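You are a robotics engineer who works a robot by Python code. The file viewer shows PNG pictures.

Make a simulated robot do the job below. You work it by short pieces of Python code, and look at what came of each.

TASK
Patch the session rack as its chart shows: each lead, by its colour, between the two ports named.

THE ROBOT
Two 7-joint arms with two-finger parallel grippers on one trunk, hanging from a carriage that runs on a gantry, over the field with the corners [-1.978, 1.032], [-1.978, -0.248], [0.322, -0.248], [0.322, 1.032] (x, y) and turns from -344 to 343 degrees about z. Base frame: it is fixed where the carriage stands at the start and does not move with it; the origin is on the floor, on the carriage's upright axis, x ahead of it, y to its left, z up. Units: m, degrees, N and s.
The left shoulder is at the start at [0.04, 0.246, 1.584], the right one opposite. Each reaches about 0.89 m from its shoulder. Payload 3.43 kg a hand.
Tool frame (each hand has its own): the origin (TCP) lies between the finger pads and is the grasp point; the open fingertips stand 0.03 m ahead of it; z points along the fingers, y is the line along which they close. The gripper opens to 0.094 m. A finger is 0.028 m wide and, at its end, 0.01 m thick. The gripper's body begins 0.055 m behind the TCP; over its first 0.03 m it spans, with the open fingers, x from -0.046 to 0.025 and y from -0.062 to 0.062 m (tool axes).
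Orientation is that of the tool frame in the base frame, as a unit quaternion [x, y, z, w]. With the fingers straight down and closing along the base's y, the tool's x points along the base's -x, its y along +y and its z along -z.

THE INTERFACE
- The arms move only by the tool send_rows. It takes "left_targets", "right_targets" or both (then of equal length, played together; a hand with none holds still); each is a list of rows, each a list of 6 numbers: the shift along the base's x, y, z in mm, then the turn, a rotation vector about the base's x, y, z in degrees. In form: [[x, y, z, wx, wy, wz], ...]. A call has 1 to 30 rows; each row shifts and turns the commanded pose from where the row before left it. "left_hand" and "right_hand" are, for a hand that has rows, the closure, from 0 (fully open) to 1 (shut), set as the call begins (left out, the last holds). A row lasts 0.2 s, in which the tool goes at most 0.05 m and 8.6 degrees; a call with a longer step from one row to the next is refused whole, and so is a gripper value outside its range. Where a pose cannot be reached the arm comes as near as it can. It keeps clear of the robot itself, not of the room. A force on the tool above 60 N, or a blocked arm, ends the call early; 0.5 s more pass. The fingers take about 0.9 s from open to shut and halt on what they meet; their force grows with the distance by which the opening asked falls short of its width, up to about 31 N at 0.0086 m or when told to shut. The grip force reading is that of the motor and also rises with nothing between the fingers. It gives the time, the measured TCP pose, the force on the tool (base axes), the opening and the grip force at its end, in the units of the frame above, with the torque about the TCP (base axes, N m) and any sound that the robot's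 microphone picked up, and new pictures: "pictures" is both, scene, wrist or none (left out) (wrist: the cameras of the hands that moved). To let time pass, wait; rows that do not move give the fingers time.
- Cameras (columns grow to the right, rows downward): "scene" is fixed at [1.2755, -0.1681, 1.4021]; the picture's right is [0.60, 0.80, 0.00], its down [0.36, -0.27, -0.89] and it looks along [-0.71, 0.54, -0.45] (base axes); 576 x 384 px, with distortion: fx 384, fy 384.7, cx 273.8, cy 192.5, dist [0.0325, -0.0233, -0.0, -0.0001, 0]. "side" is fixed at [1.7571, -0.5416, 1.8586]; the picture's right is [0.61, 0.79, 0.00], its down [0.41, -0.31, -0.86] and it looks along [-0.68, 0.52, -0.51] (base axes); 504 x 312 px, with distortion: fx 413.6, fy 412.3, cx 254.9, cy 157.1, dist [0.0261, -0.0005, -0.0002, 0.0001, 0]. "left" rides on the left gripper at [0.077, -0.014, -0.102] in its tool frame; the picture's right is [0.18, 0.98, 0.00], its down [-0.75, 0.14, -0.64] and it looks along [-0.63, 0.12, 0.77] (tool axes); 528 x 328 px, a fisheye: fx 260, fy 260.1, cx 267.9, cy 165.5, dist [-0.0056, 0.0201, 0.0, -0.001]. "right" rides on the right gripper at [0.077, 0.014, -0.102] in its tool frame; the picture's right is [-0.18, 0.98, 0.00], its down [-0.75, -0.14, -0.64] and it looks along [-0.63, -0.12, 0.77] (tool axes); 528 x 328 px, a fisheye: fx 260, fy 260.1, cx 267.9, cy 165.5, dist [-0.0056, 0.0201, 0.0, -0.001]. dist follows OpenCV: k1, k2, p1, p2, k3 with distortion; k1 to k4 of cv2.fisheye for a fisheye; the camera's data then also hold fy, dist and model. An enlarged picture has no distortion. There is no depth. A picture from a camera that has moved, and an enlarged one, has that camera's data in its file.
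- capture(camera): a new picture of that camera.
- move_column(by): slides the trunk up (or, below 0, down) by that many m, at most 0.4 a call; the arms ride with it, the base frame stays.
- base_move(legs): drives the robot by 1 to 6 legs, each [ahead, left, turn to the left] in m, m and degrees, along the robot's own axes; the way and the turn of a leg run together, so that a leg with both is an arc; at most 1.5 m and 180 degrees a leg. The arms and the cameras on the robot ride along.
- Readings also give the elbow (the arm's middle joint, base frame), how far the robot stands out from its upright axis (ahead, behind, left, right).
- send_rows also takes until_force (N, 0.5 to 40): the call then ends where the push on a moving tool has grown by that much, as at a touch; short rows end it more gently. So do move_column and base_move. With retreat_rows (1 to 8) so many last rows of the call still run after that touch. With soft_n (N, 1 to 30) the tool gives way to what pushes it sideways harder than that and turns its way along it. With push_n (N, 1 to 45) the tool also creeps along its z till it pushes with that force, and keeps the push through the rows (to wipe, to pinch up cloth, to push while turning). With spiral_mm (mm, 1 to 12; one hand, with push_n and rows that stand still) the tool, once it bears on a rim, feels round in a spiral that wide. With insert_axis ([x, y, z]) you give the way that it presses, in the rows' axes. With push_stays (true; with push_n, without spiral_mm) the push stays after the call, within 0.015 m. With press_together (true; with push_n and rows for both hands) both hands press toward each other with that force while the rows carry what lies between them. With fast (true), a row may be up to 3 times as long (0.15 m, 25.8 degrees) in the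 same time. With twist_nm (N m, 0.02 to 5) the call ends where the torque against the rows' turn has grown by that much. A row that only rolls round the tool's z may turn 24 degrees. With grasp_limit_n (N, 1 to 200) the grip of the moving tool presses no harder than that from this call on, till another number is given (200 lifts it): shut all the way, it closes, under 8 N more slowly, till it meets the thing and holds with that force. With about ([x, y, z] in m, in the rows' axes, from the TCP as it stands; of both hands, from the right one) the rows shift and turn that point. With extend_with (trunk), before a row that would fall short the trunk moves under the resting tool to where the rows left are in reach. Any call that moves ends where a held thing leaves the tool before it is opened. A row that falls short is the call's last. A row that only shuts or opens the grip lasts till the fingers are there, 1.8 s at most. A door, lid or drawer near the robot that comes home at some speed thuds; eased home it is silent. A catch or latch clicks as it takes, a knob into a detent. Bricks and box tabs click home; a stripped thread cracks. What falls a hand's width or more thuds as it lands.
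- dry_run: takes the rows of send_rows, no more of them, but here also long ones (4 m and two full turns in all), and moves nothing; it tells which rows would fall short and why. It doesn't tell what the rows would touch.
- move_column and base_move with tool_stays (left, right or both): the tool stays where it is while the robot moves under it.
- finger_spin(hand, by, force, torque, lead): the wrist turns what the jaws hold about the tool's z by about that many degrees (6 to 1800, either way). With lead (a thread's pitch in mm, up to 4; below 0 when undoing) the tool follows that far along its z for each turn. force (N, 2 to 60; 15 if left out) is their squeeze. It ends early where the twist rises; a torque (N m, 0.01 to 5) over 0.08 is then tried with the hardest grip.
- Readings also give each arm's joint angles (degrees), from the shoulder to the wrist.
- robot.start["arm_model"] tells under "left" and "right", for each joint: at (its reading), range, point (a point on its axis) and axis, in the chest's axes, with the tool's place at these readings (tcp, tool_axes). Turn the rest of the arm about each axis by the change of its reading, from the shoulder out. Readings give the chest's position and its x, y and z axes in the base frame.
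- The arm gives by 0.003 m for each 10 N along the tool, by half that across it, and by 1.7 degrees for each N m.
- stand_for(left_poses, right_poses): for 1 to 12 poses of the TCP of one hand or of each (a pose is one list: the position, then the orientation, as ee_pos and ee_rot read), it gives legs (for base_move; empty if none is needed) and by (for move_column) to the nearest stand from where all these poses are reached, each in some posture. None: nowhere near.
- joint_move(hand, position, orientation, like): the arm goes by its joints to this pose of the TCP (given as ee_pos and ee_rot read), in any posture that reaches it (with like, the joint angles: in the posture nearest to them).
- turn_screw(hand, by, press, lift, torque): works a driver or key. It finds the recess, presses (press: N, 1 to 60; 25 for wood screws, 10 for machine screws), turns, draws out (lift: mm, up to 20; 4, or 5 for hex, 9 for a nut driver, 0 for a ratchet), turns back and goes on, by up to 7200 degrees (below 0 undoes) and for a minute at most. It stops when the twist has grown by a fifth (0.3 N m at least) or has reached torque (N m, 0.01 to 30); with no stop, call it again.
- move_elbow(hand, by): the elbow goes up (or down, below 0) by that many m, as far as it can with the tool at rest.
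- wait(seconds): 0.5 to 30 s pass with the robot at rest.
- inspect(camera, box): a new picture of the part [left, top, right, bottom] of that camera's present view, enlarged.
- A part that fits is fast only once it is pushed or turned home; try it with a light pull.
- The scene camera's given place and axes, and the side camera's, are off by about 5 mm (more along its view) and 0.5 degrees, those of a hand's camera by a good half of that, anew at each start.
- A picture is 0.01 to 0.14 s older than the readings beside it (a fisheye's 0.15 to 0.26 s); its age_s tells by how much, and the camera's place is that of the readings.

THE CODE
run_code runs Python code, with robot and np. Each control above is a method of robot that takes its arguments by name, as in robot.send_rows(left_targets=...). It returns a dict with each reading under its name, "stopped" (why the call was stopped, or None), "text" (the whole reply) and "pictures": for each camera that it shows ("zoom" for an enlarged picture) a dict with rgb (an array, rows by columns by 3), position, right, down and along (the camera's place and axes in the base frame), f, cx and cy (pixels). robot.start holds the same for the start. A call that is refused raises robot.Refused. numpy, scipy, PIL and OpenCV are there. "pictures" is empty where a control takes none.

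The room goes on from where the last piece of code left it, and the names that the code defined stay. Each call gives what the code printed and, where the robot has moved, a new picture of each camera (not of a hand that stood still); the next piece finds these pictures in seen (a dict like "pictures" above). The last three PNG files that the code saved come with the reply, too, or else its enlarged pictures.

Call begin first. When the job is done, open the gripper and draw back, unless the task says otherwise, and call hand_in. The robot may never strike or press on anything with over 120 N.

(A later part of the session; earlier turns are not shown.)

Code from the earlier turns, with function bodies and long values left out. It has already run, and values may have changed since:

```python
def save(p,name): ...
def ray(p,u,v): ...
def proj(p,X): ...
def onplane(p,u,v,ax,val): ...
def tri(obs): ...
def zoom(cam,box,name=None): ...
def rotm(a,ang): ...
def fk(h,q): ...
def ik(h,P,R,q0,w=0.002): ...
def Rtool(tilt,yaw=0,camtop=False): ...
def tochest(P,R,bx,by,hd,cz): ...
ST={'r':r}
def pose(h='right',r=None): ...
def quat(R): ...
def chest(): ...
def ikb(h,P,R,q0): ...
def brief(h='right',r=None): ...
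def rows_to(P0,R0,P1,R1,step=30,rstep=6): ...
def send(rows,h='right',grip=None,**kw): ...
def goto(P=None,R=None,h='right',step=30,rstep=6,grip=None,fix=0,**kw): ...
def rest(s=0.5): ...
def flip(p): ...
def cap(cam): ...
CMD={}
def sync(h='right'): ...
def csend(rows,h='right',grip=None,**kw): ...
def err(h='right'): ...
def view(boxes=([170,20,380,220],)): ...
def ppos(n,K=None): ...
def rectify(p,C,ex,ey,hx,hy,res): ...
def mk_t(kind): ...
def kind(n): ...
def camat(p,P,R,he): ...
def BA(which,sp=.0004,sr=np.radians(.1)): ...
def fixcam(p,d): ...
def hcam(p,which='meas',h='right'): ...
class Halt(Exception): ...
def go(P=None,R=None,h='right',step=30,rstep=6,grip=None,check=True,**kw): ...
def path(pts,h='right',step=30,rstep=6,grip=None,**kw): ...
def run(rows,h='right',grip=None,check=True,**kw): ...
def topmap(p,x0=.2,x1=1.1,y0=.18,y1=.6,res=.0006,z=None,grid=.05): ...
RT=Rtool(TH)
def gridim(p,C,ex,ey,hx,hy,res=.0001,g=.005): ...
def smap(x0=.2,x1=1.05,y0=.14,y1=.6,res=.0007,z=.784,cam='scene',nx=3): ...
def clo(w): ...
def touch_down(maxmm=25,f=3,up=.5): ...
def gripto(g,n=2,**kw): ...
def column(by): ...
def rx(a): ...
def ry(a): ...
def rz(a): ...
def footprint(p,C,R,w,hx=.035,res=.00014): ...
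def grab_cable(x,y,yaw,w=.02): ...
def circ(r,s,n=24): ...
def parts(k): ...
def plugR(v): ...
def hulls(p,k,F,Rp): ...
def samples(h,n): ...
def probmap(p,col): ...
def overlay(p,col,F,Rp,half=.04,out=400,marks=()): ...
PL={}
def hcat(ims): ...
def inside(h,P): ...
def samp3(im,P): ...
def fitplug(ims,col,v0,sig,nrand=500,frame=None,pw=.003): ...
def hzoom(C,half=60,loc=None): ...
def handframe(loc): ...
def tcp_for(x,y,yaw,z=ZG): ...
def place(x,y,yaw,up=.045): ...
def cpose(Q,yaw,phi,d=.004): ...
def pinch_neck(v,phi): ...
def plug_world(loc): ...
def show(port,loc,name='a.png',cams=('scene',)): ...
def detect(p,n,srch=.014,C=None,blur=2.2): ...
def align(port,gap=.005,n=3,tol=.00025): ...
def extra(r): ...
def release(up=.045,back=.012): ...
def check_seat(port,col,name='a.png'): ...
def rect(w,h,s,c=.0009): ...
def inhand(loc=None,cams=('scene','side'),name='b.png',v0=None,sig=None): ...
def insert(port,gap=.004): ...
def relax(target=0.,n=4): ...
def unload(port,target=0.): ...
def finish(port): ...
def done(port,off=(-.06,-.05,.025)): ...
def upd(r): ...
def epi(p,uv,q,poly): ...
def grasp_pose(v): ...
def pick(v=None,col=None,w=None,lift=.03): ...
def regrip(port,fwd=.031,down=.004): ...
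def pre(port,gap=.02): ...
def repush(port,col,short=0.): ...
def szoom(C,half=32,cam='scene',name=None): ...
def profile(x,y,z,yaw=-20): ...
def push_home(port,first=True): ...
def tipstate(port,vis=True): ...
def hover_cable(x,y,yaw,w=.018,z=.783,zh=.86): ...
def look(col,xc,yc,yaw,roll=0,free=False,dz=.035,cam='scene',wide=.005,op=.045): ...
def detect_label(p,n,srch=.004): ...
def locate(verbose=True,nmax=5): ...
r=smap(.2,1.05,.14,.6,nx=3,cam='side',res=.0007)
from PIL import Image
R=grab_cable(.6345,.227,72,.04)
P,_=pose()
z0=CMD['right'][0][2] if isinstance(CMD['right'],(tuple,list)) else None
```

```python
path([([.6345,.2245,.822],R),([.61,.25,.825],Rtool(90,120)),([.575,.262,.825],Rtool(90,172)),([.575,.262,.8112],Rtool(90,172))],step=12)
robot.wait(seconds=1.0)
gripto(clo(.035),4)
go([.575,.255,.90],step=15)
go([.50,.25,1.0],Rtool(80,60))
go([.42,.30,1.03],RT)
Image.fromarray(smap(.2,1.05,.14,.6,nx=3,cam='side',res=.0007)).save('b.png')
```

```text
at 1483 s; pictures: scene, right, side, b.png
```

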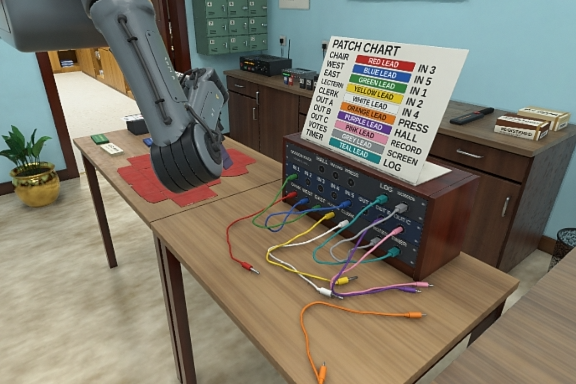

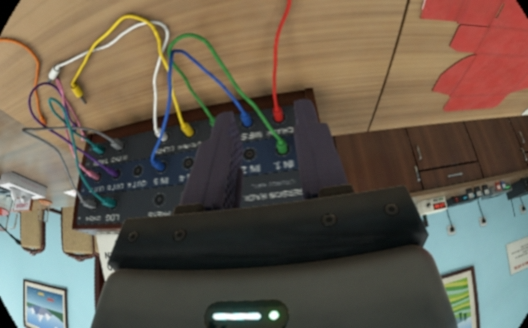

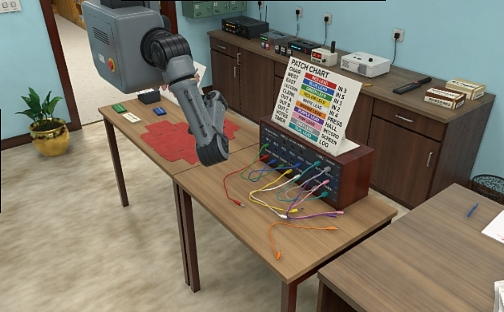

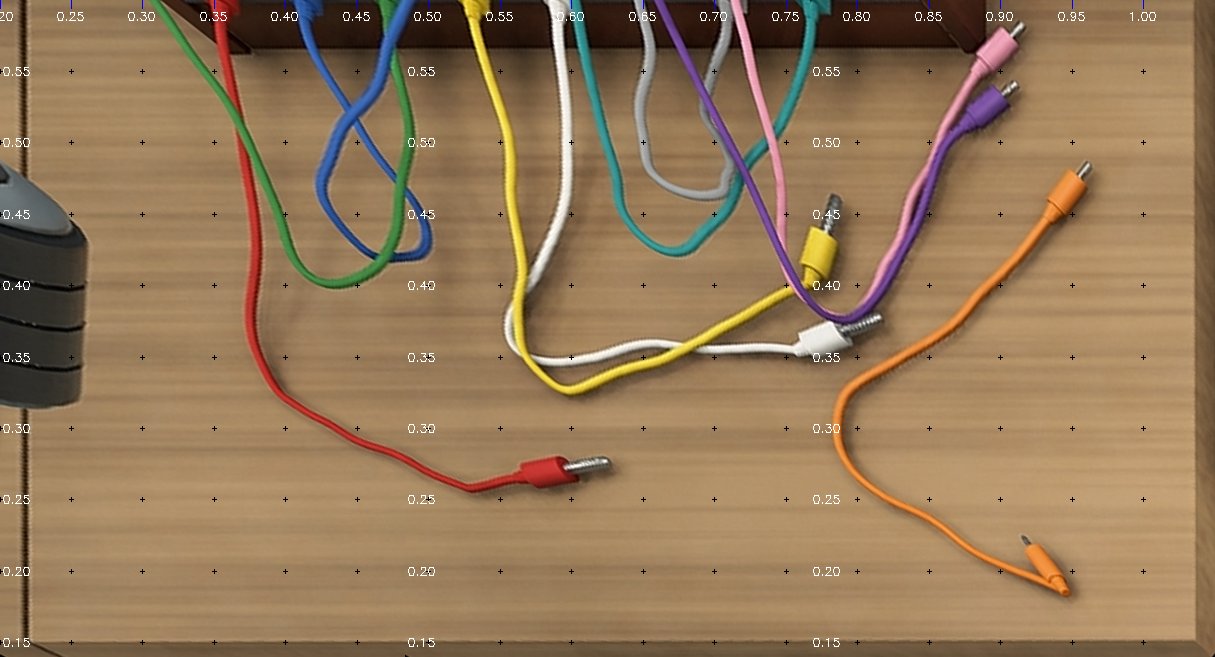

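```python
r=rest(); brief(r)
print(robot.start['arm_model']['right'])
print({k:v for k,v in r.items() if k not in('pictures','text')})
```

```text
Traceback (most recent call last):
  File "code122", line 1, in <module>
    r=rest(); brief(r)
              ~~~~~^^^
  File "code6", line 15, in brief
    r=r or ST['r'];print('t',r['clock'],'pos',r[h+'_ee_pos'],'F',r[h+'_contact_force'],'M',r[h+'_moment'],'w',r[h+'_gripper_width'],'gf',r[h+'_grasp_force'],'q',r[h+'_joint angles'],'elb',r[h+'_elbow'])
                                                ~^~~~~~~~~~
TypeError: unsupported operand type(s) for +: 'dict' and 'str'
at 1483 s; pictures: scene, side
```

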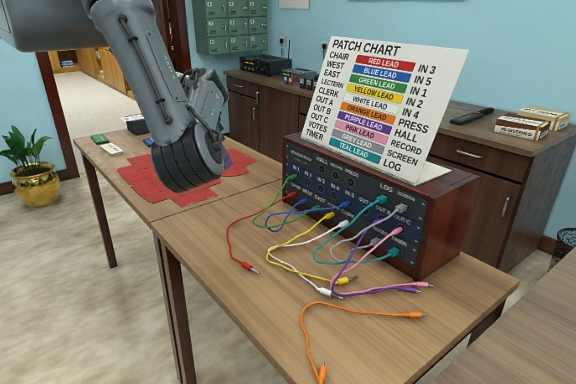

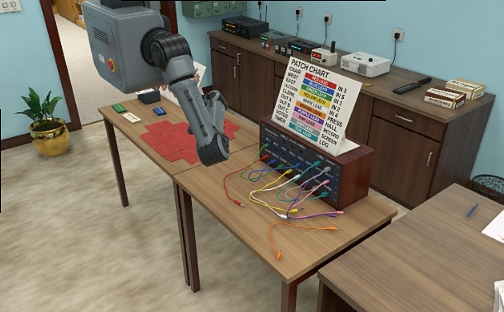

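```python
brief()
print(robot.start['arm_model']['right'])
print({k:v for k,v in ST['r'].items() if k not in('pictures','text')})
```

```text
t 1483.1 pos [0.4211, 0.2992, 1.0308] F [0.4, -0.1, 0.5] M [0.02, 0.0, -0.04] w 0.0351 gf 0.0 q [2.6, 31.2, -45.6, 128.8, -69.0, -89.1, 122.5] elb [0.712, 0.0833, 1.1675]
{'at': [22.46, -9.83, -37.97, 89.42, 15.9, -113.85, 24.0], 'range': [[-66.0, 170.0], [-23.0, 147.0], [-147.0, 147.0], [2.0, 144.0], [-84.0, 84.0], [-115.0, 115.0], [-172.0, 172.0]], 'point': [[0.04, -0.1732, 0.0], [0.04, -0.2462, 0.0], [0.0783, -0.2288, -0.0925], [0.1891, -0.1694, -0.296], [0.3965, 0.0078, -0.2145], [0.4619, 0.0369, -0.1829], [0.4619, 0.0369, -0.2379]], 'axis': [[0.0, -1.0, 0.0], [-0.9241, 0.0, -0.3821], [0.3765, 0.1706, -0.9106], [0.62, -0.7768, 0.1107], [0.3695, 0.1645, -0.9146], [0.4066, -0.9136, 0.0], [0.0, 0.0, -1.0]], 'slides': [False, False, False, False, False, False, False], 'tcp': [0.4619, 0.0369, -0.3729], 'tool_axes': [[-1.0, 0.0, 0.0], [0.0, 1.0, 0.0], [0.0, 0.0, -1.0]]}
{'stopped': None, 'clock': 1483.1, 'left_ee_pos': [-0.0462, 0.2977, 1.1458], 'left_ee_rot': [0.71, -0.704, 0.0, 0.0], 'left_contact_force': [-0.5, -0.9, -0.2], 'left_mean force': [0.02, 0.12, 0.42], 'left_moment': [0.0, -0.02, 0.02], 'left_gripper_width': 0.0941, 'left_grasp_force': 0.0, 'left_joint angles': [-37.8, 117.6, 12.0, 136.9, -54.6, -4.6, 147.5], 'left_elbow': [-0.2378, 0.1615, 1.5796], 'right_ee_pos': [0.4211, 0.2992, 1.0308], 'right_ee_rot': [0.687, -0.686, -0.17, -0.172], 'right_contact_force': [0.4, -0.1, 0.5], 'right_mean force': [-0.17, -0.24, 0.15], 'right_moment': [0.02, 0.0, -0.04], 'right_gripper_width': 0.0351, 'right_grasp_force': 0.0, 'right_joint angles': [2.6, 31.2, -45.6, 128.8, -69.0, -89.1, 122.5], 'right_elbow': [0.712, 0.0833, 1.1675], 'trunk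 travel left (down, up)': [-0.623, 0.158], 'robot x, y, heading': [0.3079, 0.0027, 90.6], 'stands out': [0.361, 0.094, 0.627, 0.483], 'chest position': [0.3123, 0.0028, 1.4691], 'chest axes': [[-0.0091, 1.0, 0.0], [-1.0, -0.0091, 0.0], [0.0, 0.0, 1.0]]}
at 1483 s; pictures: none, as the robot has not moved
```

```python
from scipy.spatial.transform import Rotation as Ro
from scipy.optimize import minimize, least_squares
AM=robot.start['arm_model']['right']
def fk(q,chest=None,pts=False):
    Rm=np.eye(3); t=np.zeros(3); out=[]
    for i in range(7):
        a=np.array(AM['axis'][i]); p=np.array(AM['point'][i]); a=a/np.linalg.norm(a)
        out.append(Rm@p+t)
        Ri=Ro.from_rotvec(a*np.radians(q[i]-AM['at'][i])).as_matrix()
        t=Rm@(p-Ri@p)+t; Rm=Rm@Ri
    C=np.array(ST['r']['chest axes']).T; c=np.array(ST['r']['chest position'])
    if chest is not None: c=np.array([c[0],c[1],chest])
    P=C@(Rm@np.array(AM['tcp'])+t)+c; R=C@Rm@np.array(AM['tool_axes']).T
    return (P,R,[C@o+c for o in out]) if pts else (P,R)
q0=np.array(ST['r']['right_joint angles']); print(fk(q0),pose())
lo=np.array(AM['range'])[:,0]+1.; hi=np.array(AM['range'])[:,1]-1.; hi2=hi.copy(); hi2[6]=260
def ik(P,R,q3,qi,chest=None):
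    def f(q):
        p,r=fk(q,chest); return np.r_[(p-P)*1000,np.degrees(Ro.from_matrix(r@R.T).as_rotvec()),(q[2]-q3)*.1]
    s=least_squares(f,np.clip(qi,lo+.1,hi2-.1),bounds=(lo,hi2)); return s.x,np.abs(s.fun[:6]).max()
for ch in (1.40,1.47,1.55):
  for q3 in (-140,-115,-90,-60,-30,0):
    q,e=ik(np.array([.567,.263,.813]),Rtool(62,-80),q3,np.array([20,40,q3,90,-30,-40,180.]),ch)
    print(ch,q.round(0),round(e,2),fk(q,ch,True)[2][3].round(2))
```

```text
(array([0.4215, 0.299 , 1.0298]), array([[ 0.0033, -1.    ,  0.0034],
       [-0.8818, -0.0014,  0.4717],
       [-0.4716, -0.0046, -0.8818]])) (array([0.4211, 0.2992, 1.0308]), array([[ 0.0021, -1.    ,  0.0024],
       [-0.8832, -0.0007,  0.4691],
       [-0.4691, -0.0031, -0.8832]]))
1.4 [  58.   25. -123.   98.  -79.  -45.  260.] 0.52 [0.67 0.31 1.22]
1.4 [  16.   34.  -90.   97.   83. -100.   81.] 0.81 [0.72 0.13 1.11]
1.4 [  53.   28. -116.   98.  -83.  -49.  258.] 0.76 [0.69 0.29 1.2 ]
1.4 [ -1.  39. -60. 106.  17. -93. 126.] 0.0 [0.75 0.06 1.12]
1.4 [ -6.  24. -30.  97. -82. -98. 195.] 0.0 [0.68 0.04 1.08]
1.4 [  -7.   22.  -28.   97.  -83. -100.  194.] 0.6 [0.67 0.04 1.08]
1.47 [  58.   13. -140.   84.  -61.  -36.  258.] 0.0 [0.61 0.32 1.27]
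1.47 [  46.   25. -115.   82.  -69.  -51.  243.] 0.0 [0.67 0.27 1.24]
1.47 [ 31.  31. -90.  82. -70. -66. 226.] 0.0 [0.7  0.2  1.21]
1.47 [  5.  34. -60.  89. -30. -83. 170.] 0.0 [0.73 0.09 1.18]
1.47 [  2.  34. -58.  90. -18. -83. 156.] 0.54 [0.73 0.07 1.18]
1.47 [  1.  34. -56.  90. -18. -83. 156.] 1.08 [0.72 0.07 1.17]
1.55 [  47.    8. -140.   62.  -51.  -32.  246.] 0.0 [0.58 0.28 1.3 ]
1.55 [  38.   18. -115.   62.  -51.  -48.  225.] 0.0 [0.64 0.24 1.28]
1.55 [ 24.  26. -90.  65. -40. -63. 197.] 0.0 [0.67 0.18 1.26]
1.55 [  1.  23. -60.  69.  17. -70. 125.] 0.0 [0.67 0.07 1.23]
1.55 [-10.   3. -30.  63.  50. -52.  70.] 0.0 [0.56 0.01 1.21]
1.55 [-11. -15.  -0.  62.  51. -30.  42.] 0.0 [0.47 0.01 1.22]
at 1483 s; pictures: none, as the robot has not moved
```

```python
upd(robot.move_column(by=.07,tool_stays='right'));sync();brief()
go([.53,.25,.96],Rtool(62,-45)); brief()
go([.55,.255,.93],Rtool(62,-80)); brief()
```

```text
t 1485.6 pos [0.4204, 0.3002, 1.0315] F [0.2, -1.0, -0.2] M [-0.04, 0.06, -0.02] w 0.0351 gf 0.1 q [47.6, 35.7, -104.3, 118.4, -47.9, -75.3, 148.9] elb [0.7305, 0.2582, 1.338]
t 1487.8 pos [0.5296, 0.2478, 0.9594] F [-0.4, 0.1, -0.6] M [-0.02, 0.01, -0.03] w 0.0351 gf 0.0 q [22.7, 45.5, -89.2, 111.2, -26.0, -84.8, 156.4] elb [0.7745, 0.1459, 1.2993]
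t 1489.5 pos [0.5506, 0.2519, 0.9303] F [1.0, 0.1, 0.8] M [0.01, 0.01, 0.03] w 0.0351 gf 0.0 q [-1.6, 35.6, -55.1, 101.2, -15.4, -91.7, 153.3] elb [0.7323, 0.058, 1.2504]
at 1489 s; pictures: scene, right, left, side
```

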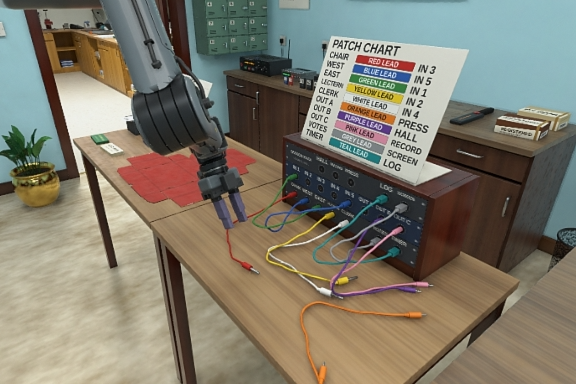

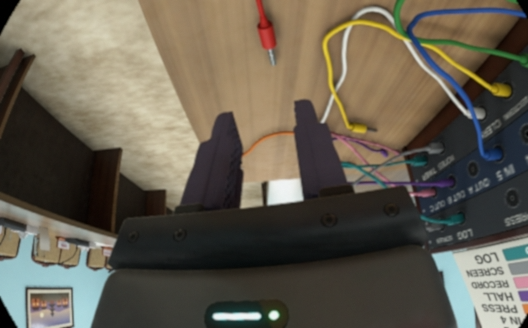

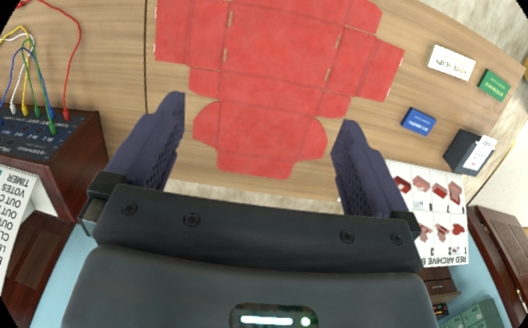

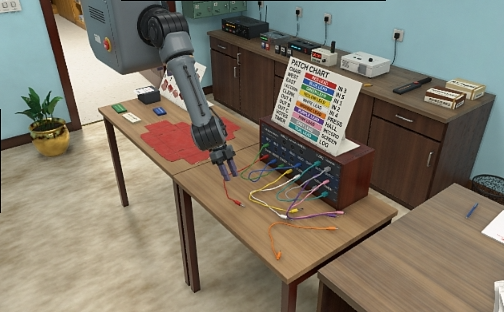

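```python
v,s=look('red',.585,.267,-80)
```

```text
red front [  0.6025   0.2675   0.7887 -79.2439   0.2155   0.    ] score 1.90 q [4.3, 31.9, -63.6, 82.5, -6.3, -78.5, 149.4]
at 1492 s; pictures: scene, right, side, a.png
```

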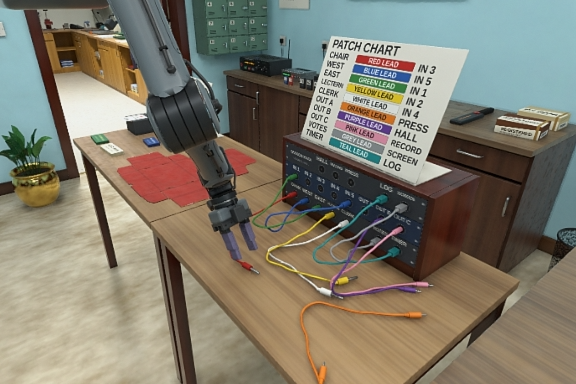

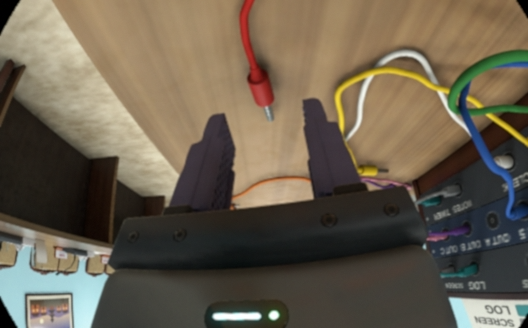

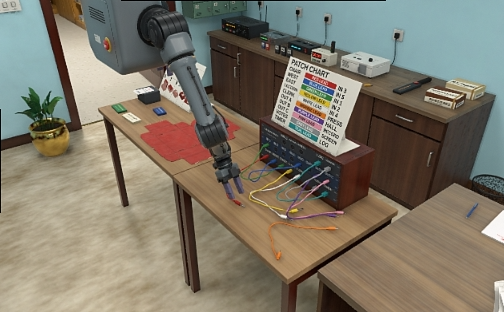

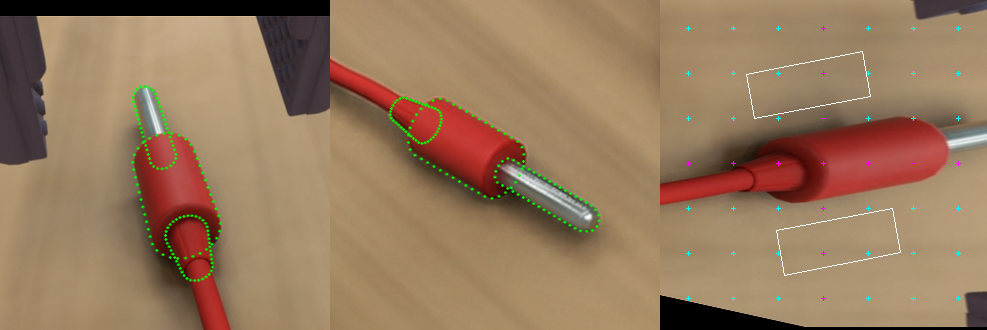

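```python
pick()
path([([.55,.27,.93],Rtool(62,-70)),([.50,.31,1.0],Rtool(62,-35)),([.49,.39,1.0],RT)],step=18); brief()
profile(.49,.41,.99,0)
```

```text
STOPPED: stopped in row 7 (right hand): the force on the tool changed
touch 0.8133
t 1498.4 pos [0.5755, 0.2628, 0.8133] F [0.1, 0.6, -0.9] M [-0.02, -0.04, 0.01] w 0.0134 gf 31.0 q [5.3, 28.9, -66.2, 73.7, -1.2, -72.6, 145.8] elb [0.6967, 0.0881, 1.2329]
t 1503.8 pos [0.4897, 0.3877, 0.9997] F [1.1, -0.4, -0.3] M [0.0, -0.01, 0.0] w 0.0134 gf 31.0 q [39.2, 48.0, -91.8, 109.1, -19.5, -59.6, 108.5] elb [0.789, 0.2037, 1.3442]
loc ['IN1*', 'IN4', 'CHAIR*', 'IN5*', 'OUTA'] [-0.79  0.02 -0.09] res 0.04
in hand [  0.07  28.96 -25.41] [-0.1  0.   0. ] score 1.46
at 1505 s; pictures: scene, right, side, b.png
```

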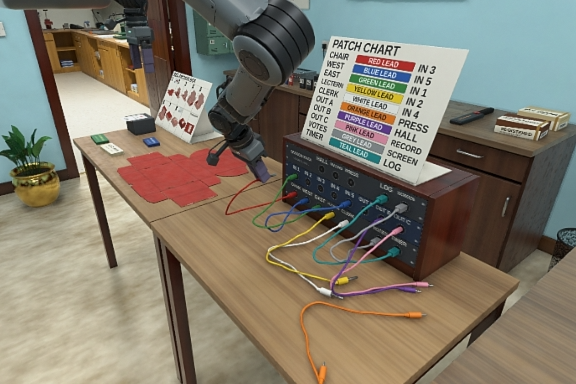

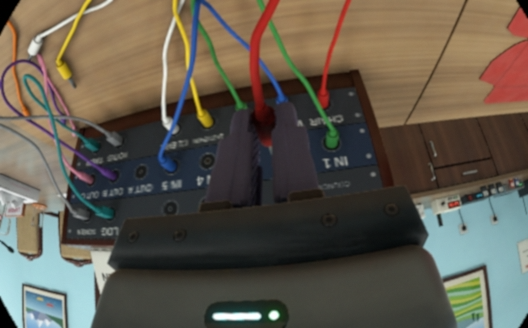

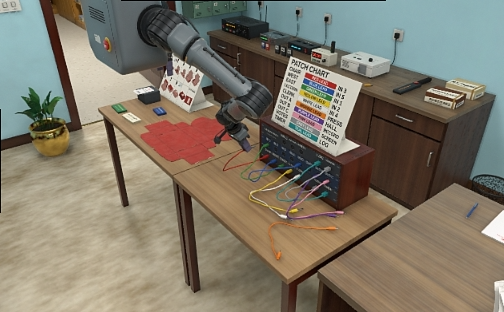

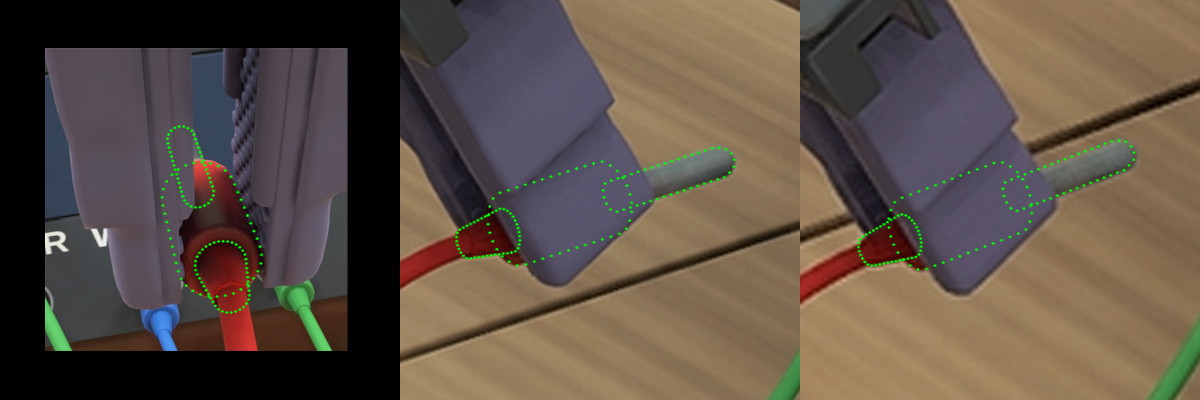

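```python
upd(robot.move_column(by=-.06,tool_stays='right'));sync()
Pp,Rp=pre('IN3',.02)
path([([Pp[0],.47,.98],RT),(Pp,Rp)],step=12); brief()
insert('IN3')
```

```text
t 1510.1 pos [0.5383, 0.485, 0.9269] F [-0.3, 0.7, -0.2] M [-0.01, 0.0, 0.02] w 0.0134 gf 31.1 q [41.0, 46.4, -83.1, 93.5, -25.9, -45.6, 104.5] elb [0.7802, 0.2185, 1.2882]
loc ['IN2', 'IN2*', 'IN1*', 'WEST*', 'CHAIR*'] [-0.29  0.49 -0.44] res 0.03
tip-port [ 0.86 -5.55 -0.3 ] rot [0.15 0.04 0.16]
loc ['IN2', 'IN2*', 'IN1*', 'WEST*', 'IN5*'] [-0.07 -0.17  0.04] res 0.02
tip-port [ 0.05 -5.2   0.72] rot [0.18 0.04 0.08]
loc ['IN2', 'IN2*', 'IN1*', 'WEST*', 'CHAIR*'] [-0.13  0.41  0.89] res 0.02
tip-port [-0.22 -3.51 -0.41] rot [0.2  0.07 0.18]
(-0.2,6.2,-0.2|-1,-0,-0) (-0.4,11.5,-0.3|-1,-2,-1) (-0.4,18.2,-0.3|-1,-4,-0) (-0.4,19.4,-0.3|-1,-8,1) unloaded [-1.58, -0.23, 0.91]
(-0.3,19.4,-0.3|-2,1,2) regripped: h [  0.5  31.7 -21.1] [-0.3, 0.32, 0.11] 0.0135
(0.2,19.4,-0.2|-0,-0,-0) (0.2,19.4,-0.2|-0,-4,2) (0.2,19.5,-0.2|-0,-8,2) (0.1,20.2,-0.3|-0,-10,1) (0.1,20.8,-0.2|-0,-12,0) (0.1,24.2,-0.3|-0,-10,-2) (0.1,25.4,-0.4|-1,-11,-4) (0.1,27.6,-0.4|-1,-11,-3) (0.1,28.8,-0.4|-1,-12,-5) HEARD snap
(0.1,30.6,-0.5|-1,-12,-4) (0.1,30.7,-0.5|-1,-15,-5) snap True depth 30.7 of 30
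unloaded [0.5, 3.43, 0.1]
(0.1,30.7,-0.2|1,3,1) unloaded [-0.39, -0.98, -1.3]
at 1551 s; pictures: scene, right, left, side, 4046_zoom.png, 4047_zoom.png, 4048_zoom.png
```

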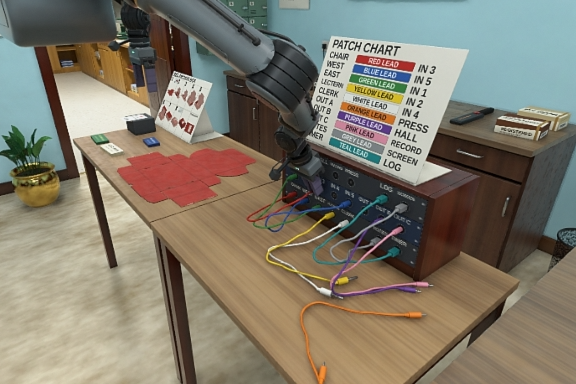

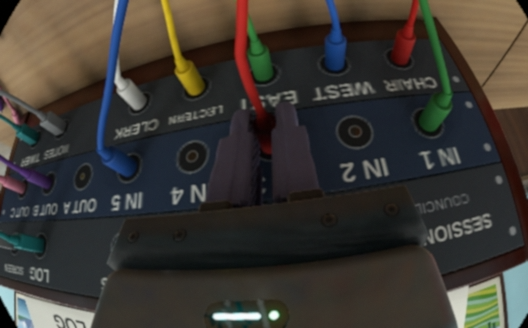

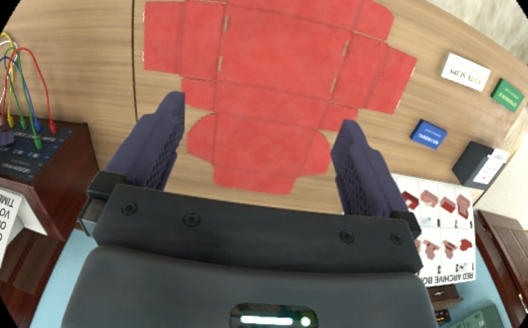

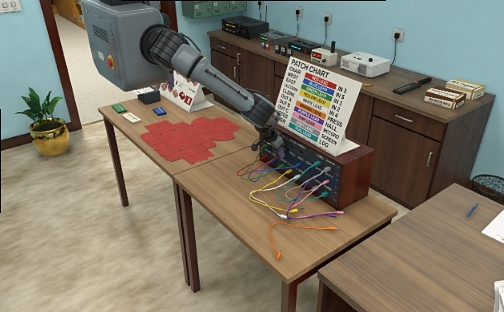

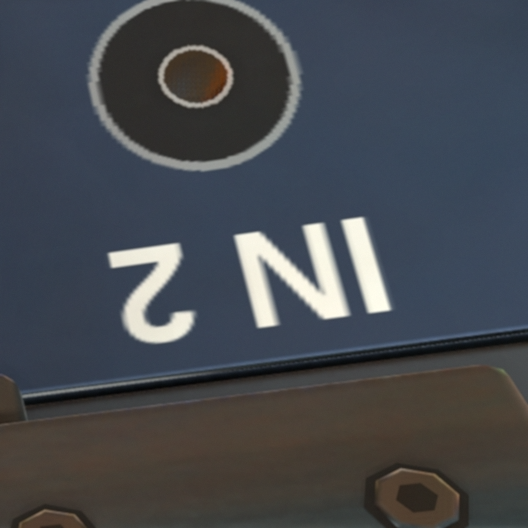

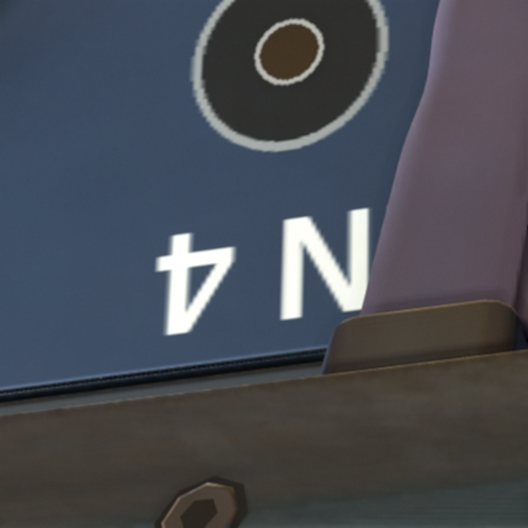

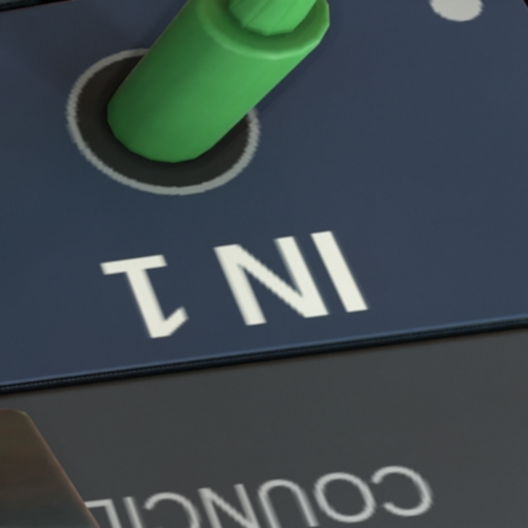

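```python
done('IN3',(-.07,-.05,.05))
go([.55,.38,1.03],RT)
go([.70,.32,1.03],Rtool(80,0))
Image.fromarray(topmap(hcam(cap('right')),.5,1.0,.16,.58,res=.0005,z=.784)).save('b.png')
```

```text
IN3 red front face - port [-0.07  0.64  0.19] [-0.2  0.4  0. ] score 2.72
at 1560 s; pictures: scene, right, side, a.png, b.png
```

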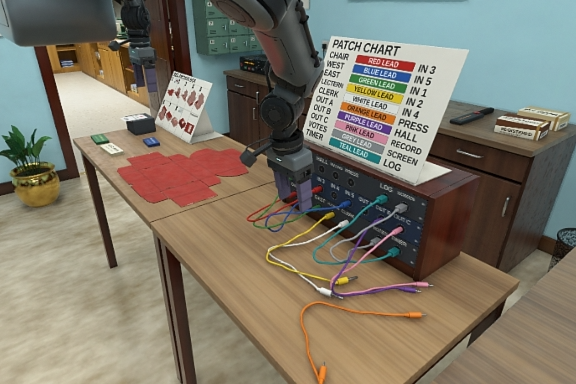

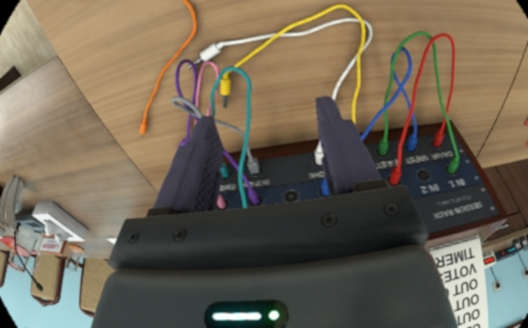

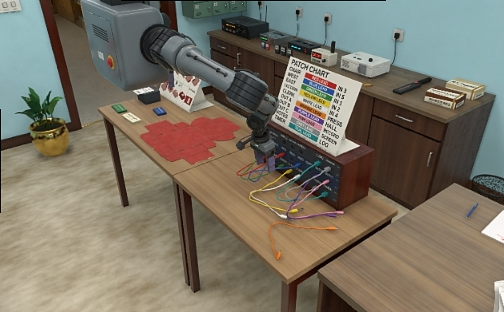

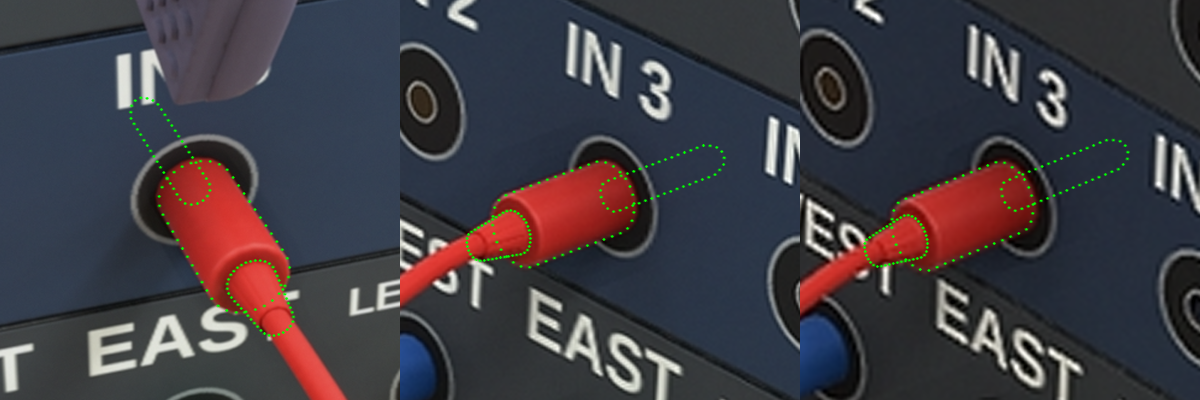

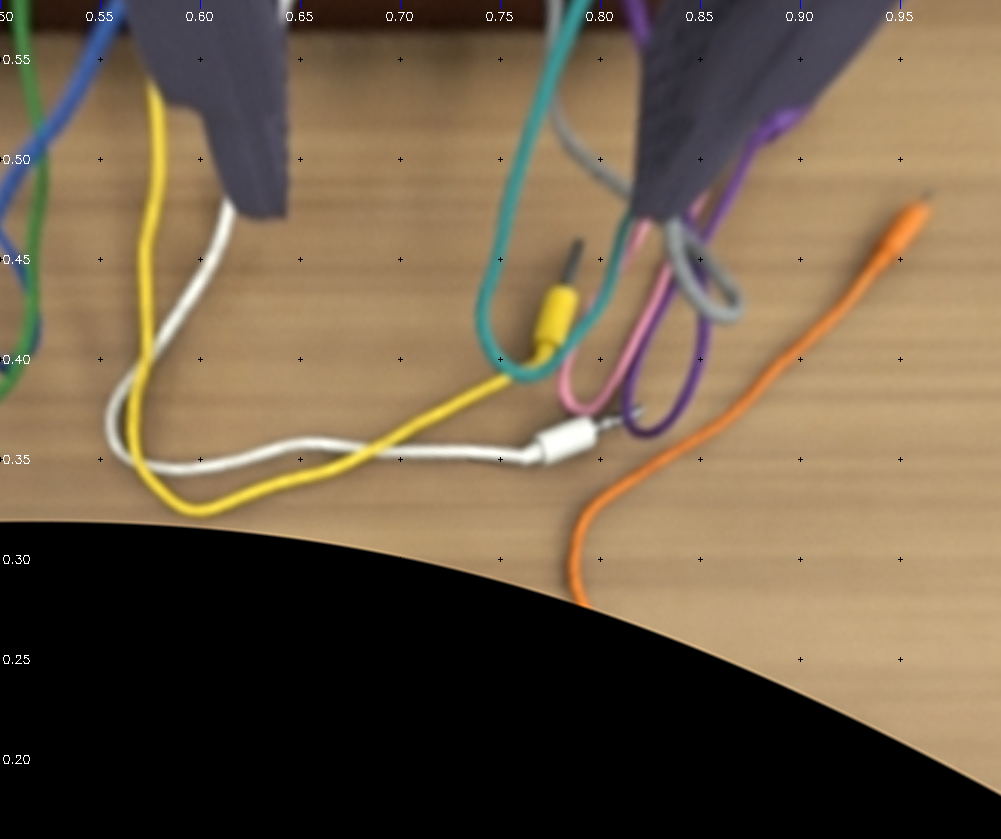

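```python
upd(robot.move_column(by=.04,tool_stays='right'));sync()
try:
    go([.66,.30,1.0],Rtool(90,-40)); brief()
    go([.67,.33,.96],Rtool(90,-78)); brief()
    hover_cable(.680,.354,-78,w=.022,z=.783,zh=.87)
except Halt as e: print('halt',e)
```

```text
t 1562.8 pos [0.6612, 0.2981, 0.9995] F [0.1, -0.4, -1.7] M [-0.01, 0.01, 0.05] w 0.0604 gf 0.1 q [35.4, 69.3, -76.3, 112.2, -58.7, -29.7, 162.6] elb [0.8617, 0.1375, 1.4004]
t 1564.7 pos [0.6704, 0.3303, 0.9601] F [-0.3, 0.5, 1.3] M [-0.01, -0.05, 0.04] w 0.0604 gf 0.1 q [-4.5, 41.0, -11.0, 96.4, -79.0, -50.1, 172.4] elb [0.7758, 0.056, 1.2592]
t 1566.5 pos [0.6819, 0.3529, 0.8717] F [0.9, -1.2, 0.3] M [0.0, 0.01, 0.0] w 0.0506 gf 0.1 q [0.5, 36.3, -18.5, 76.3, -57.0, -47.4, 149.3] elb [0.75, 0.0791, 1.2421]
at 1567 s; pictures: scene, right, left, side, a.png
```

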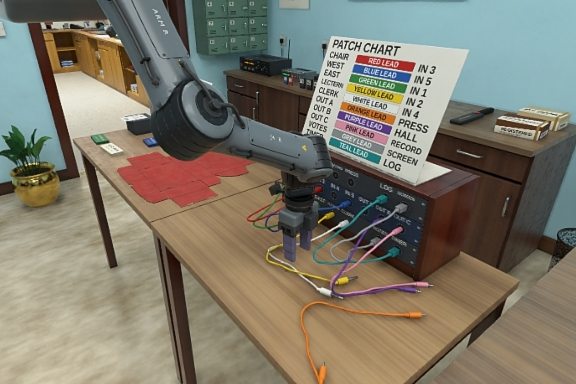

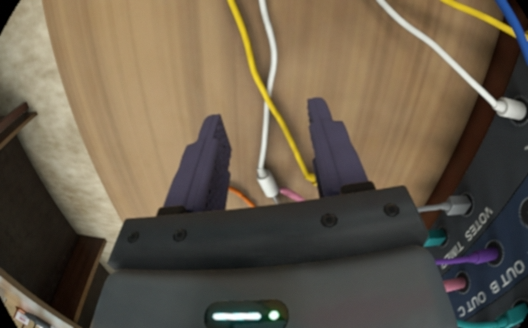

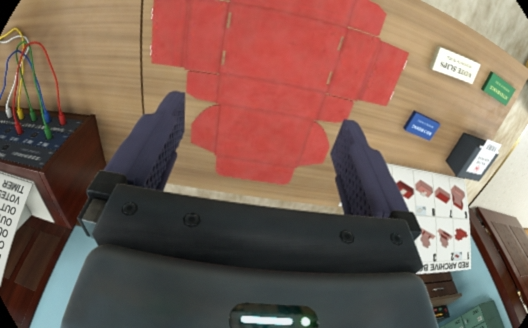

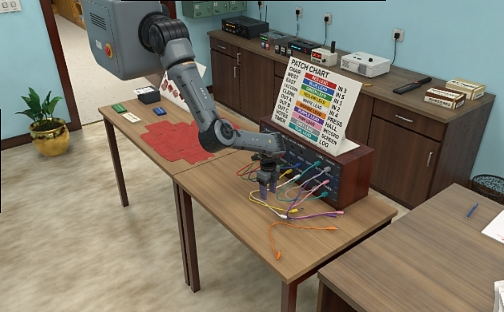

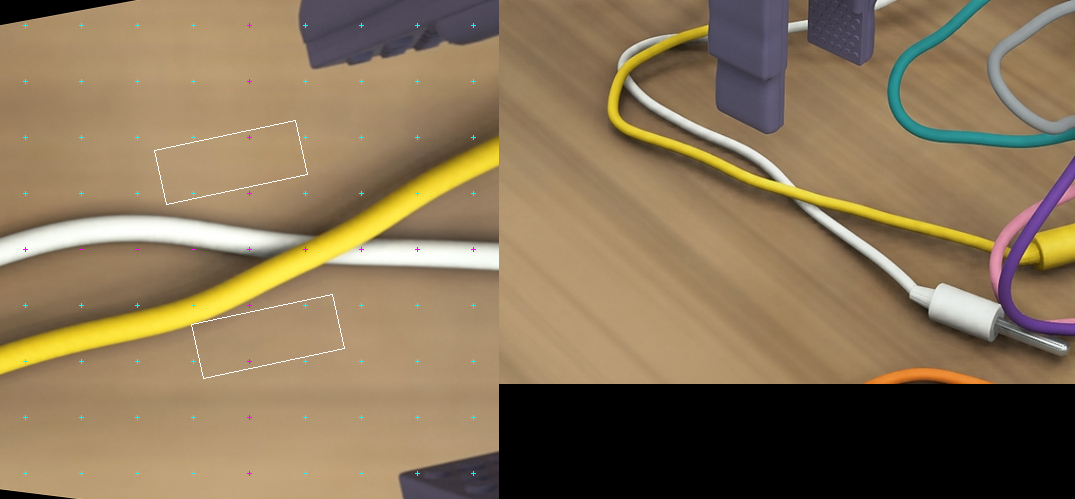

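```python
R=grab_cable(.689,.354,-78,.024)
path([([.689,.354,.816],R),([.64,.33,.817],R),([.595,.275,.817],Rtool(90,-76)),([.595,.275,.812],Rtool(90,-76))],step=10)
brief()
```

```text
STOPPED: stopped in row 9 (right hand): the force on the tool changed
touch 0.8091
t 1573.4 pos [0.6891, 0.3529, 0.8091] F [0.7, -0.2, -0.2] M [0.03, 0.0, 0.0] w 0.0044 gf 15.8 q [4.4, 32.6, -23.7, 61.4, -44.5, -41.6, 136.9] elb [0.729, 0.0963, 1.2296]
t 1577.0 pos [0.5944, 0.275, 0.8135] F [1.1, 0.7, -1.1] M [0.01, -0.01, -0.03] w 0.0044 gf 15.8 q [-7.7, 31.6, -28.9, 80.1, -37.5, -50.5, 143.1] elb [0.7243, 0.0363, 1.2187]
at 1577 s; pictures: scene, right, side
```

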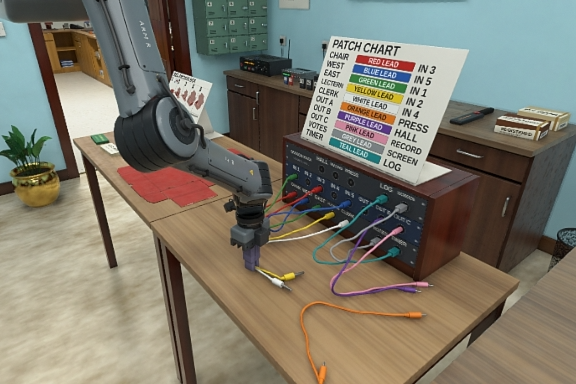

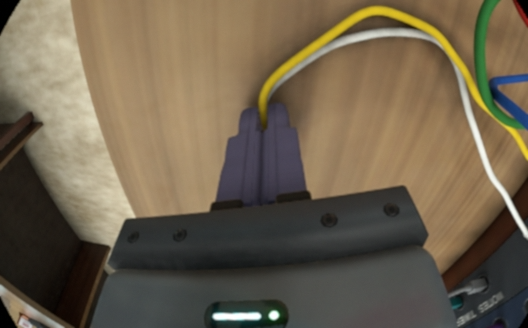

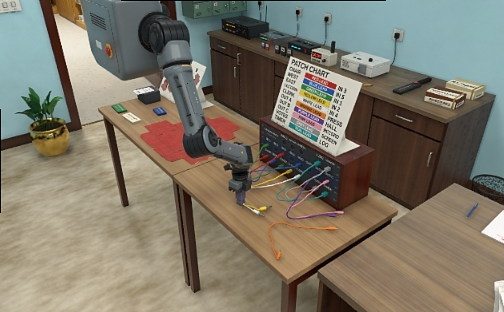

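```python
robot.wait(seconds=1.5)
gripto(clo(.018),4)
go([.595,.275,.88],step=12)
go([.56,.24,.98],Rtool(75,-60))
Image.fromarray(smap(.2,1.05,.14,.6,nx=3,cam='scene',res=.0007)).save('b.png')
```

```text
at 1583 s; pictures: scene, right, side, b.png
```

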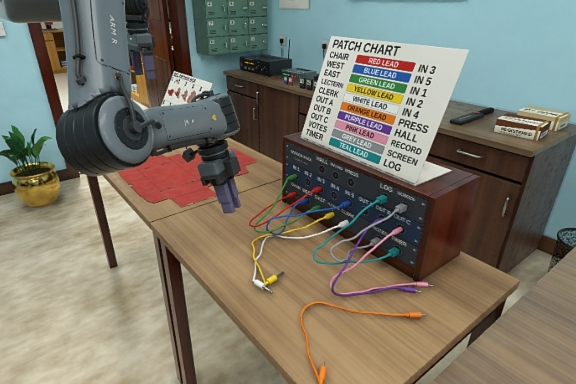

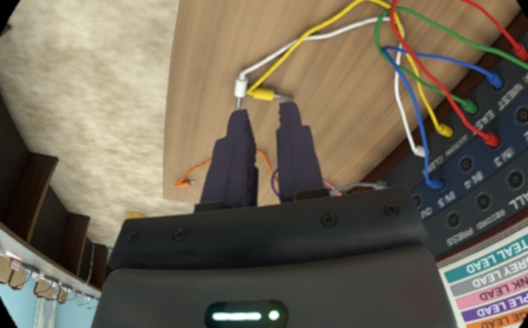

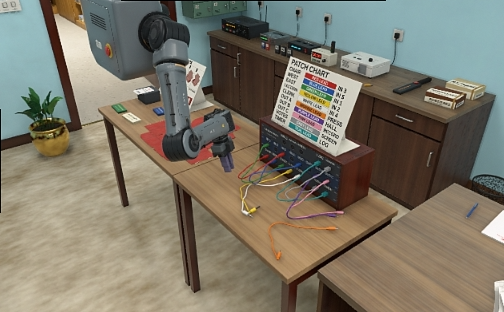

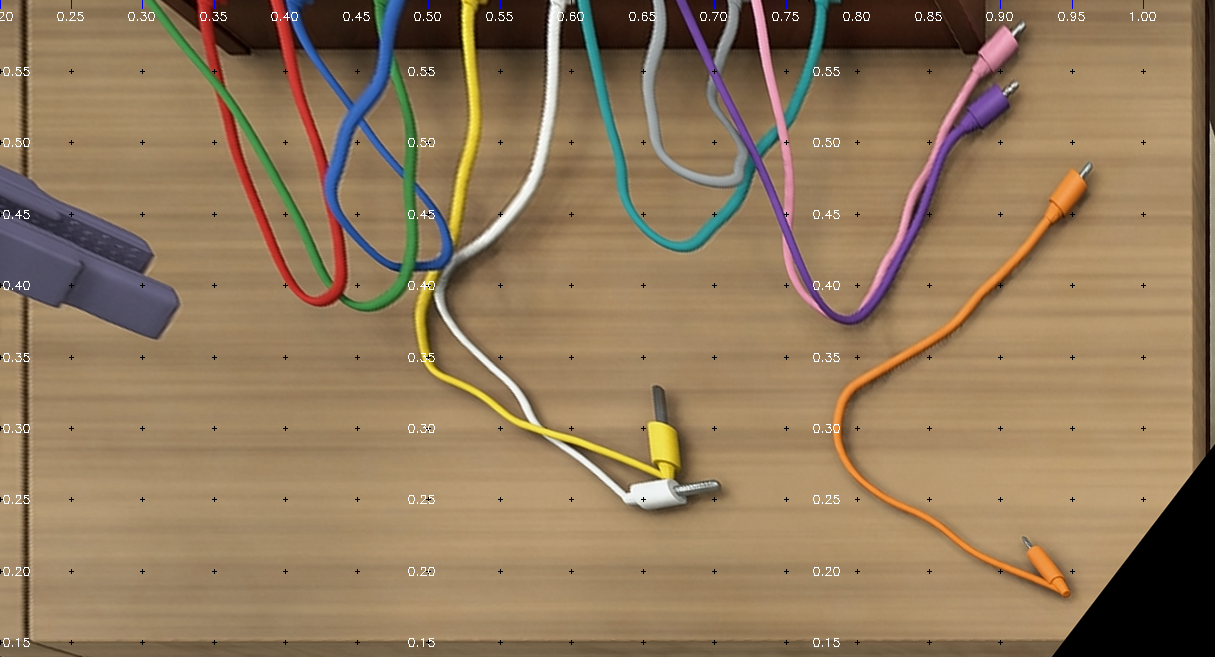

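```python
go([.64,.25,.95],Rtool(62,-10)); brief()
v,s=look('yellow',.668,.287,3,op=.03)
```

```text
t 1585.7 pos [0.6401, 0.25, 0.9523] F [-0.6, 0.3, 0.7] M [-0.03, -0.02, 0.02] w 0.0176 gf 0.1 q [20.7, 68.7, -101.1, 115.8, 27.6, -49.9, 83.4] elb [0.8603, 0.0957, 1.3785]
yellow front [0.6662 0.2979 0.7862 5.9647 0.317  0.    ] score 2.05 q [21.1, 59.4, -102.2, 91.0, 20.6, -30.3, 83.5]
at 1589 s; pictures: scene, right, side, a.png
```

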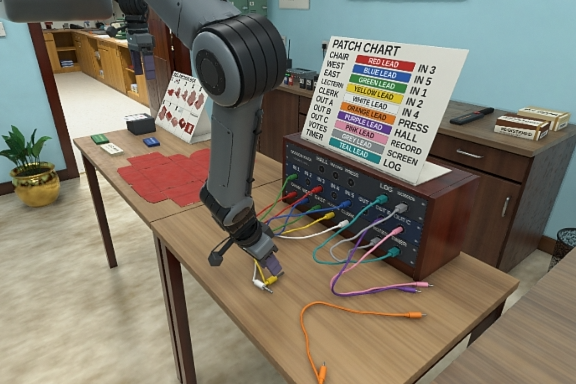

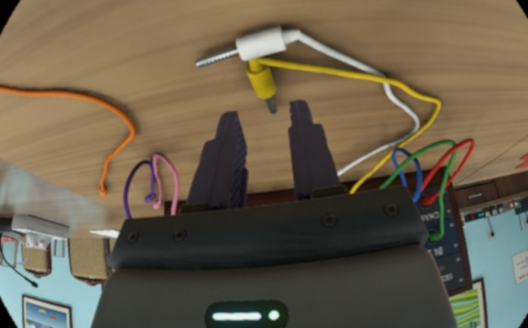

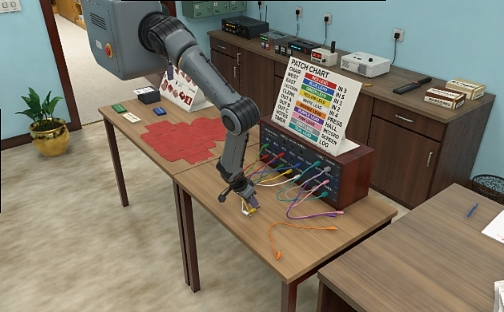

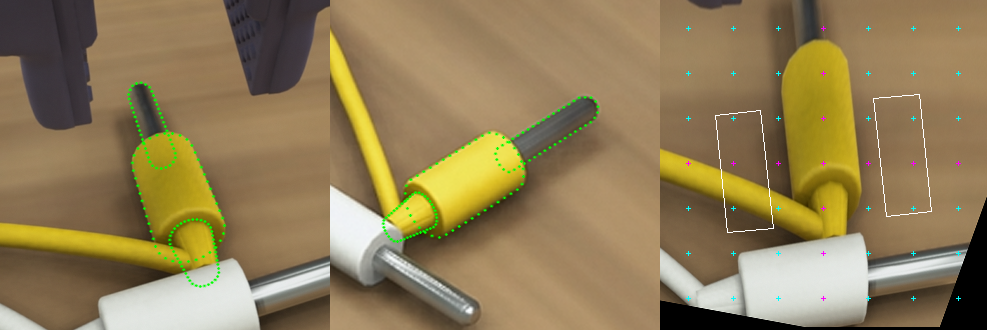

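```python
v2=PL['v'].copy(); a=np.radians(v2[3]); d=np.array([-np.sin(a),np.cos(a),0])
v2[:3]+=d*.010
pick(v2,'yellow',w=.024,lift=.008)
P,R=pose(); print(P)
```

```text
STOPPED: stopped in row 8 (right hand): the force on the tool changed
touch 0.8125
t 1595.3 pos [0.6675, 0.2789, 0.8125] F [-0.1, 0.2, 0.0] M [-0.03, -0.02, 0.02] w 0.0136 gf 30.8 q [21.3, 53.7, -103.4, 81.0, 19.8, -25.0, 84.1] elb [0.813, 0.1198, 1.3073]
[0.6687 0.2793 0.8215]
at 1596 s; pictures: scene, right, side
```

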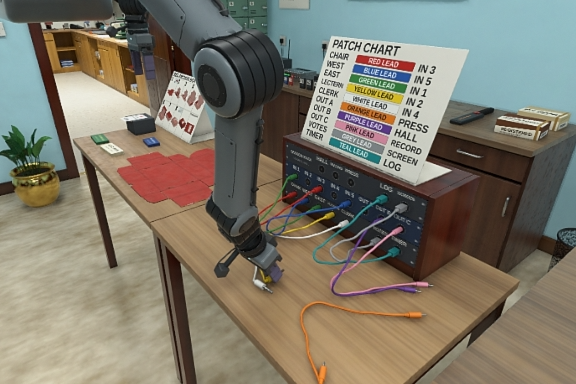

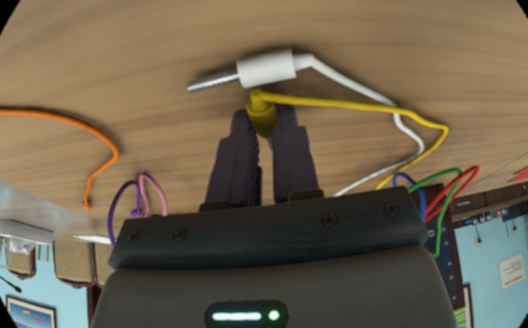

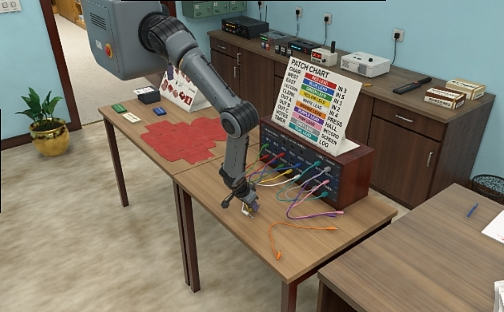

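```python
R=Rtool(62,-35)
path([([.688,.298,.821],R),([.688,.298,.8138],R)],step=8)
robot.wait(seconds=1.0)
gripto(clo(.022),4)
robot.wait(seconds=.5)
P,_=pose()
p=hzoom(P+np.array([.008,.012,-.025]),*([] )) if False else None
Image.fromarray(topmap(hcam(cap('right')),.63,.76,.24,.36,res=.0002,z=.788,grid=.01)).save('a.png')
```

```text
at 1602 s; pictures: scene, right, side, a.png
```

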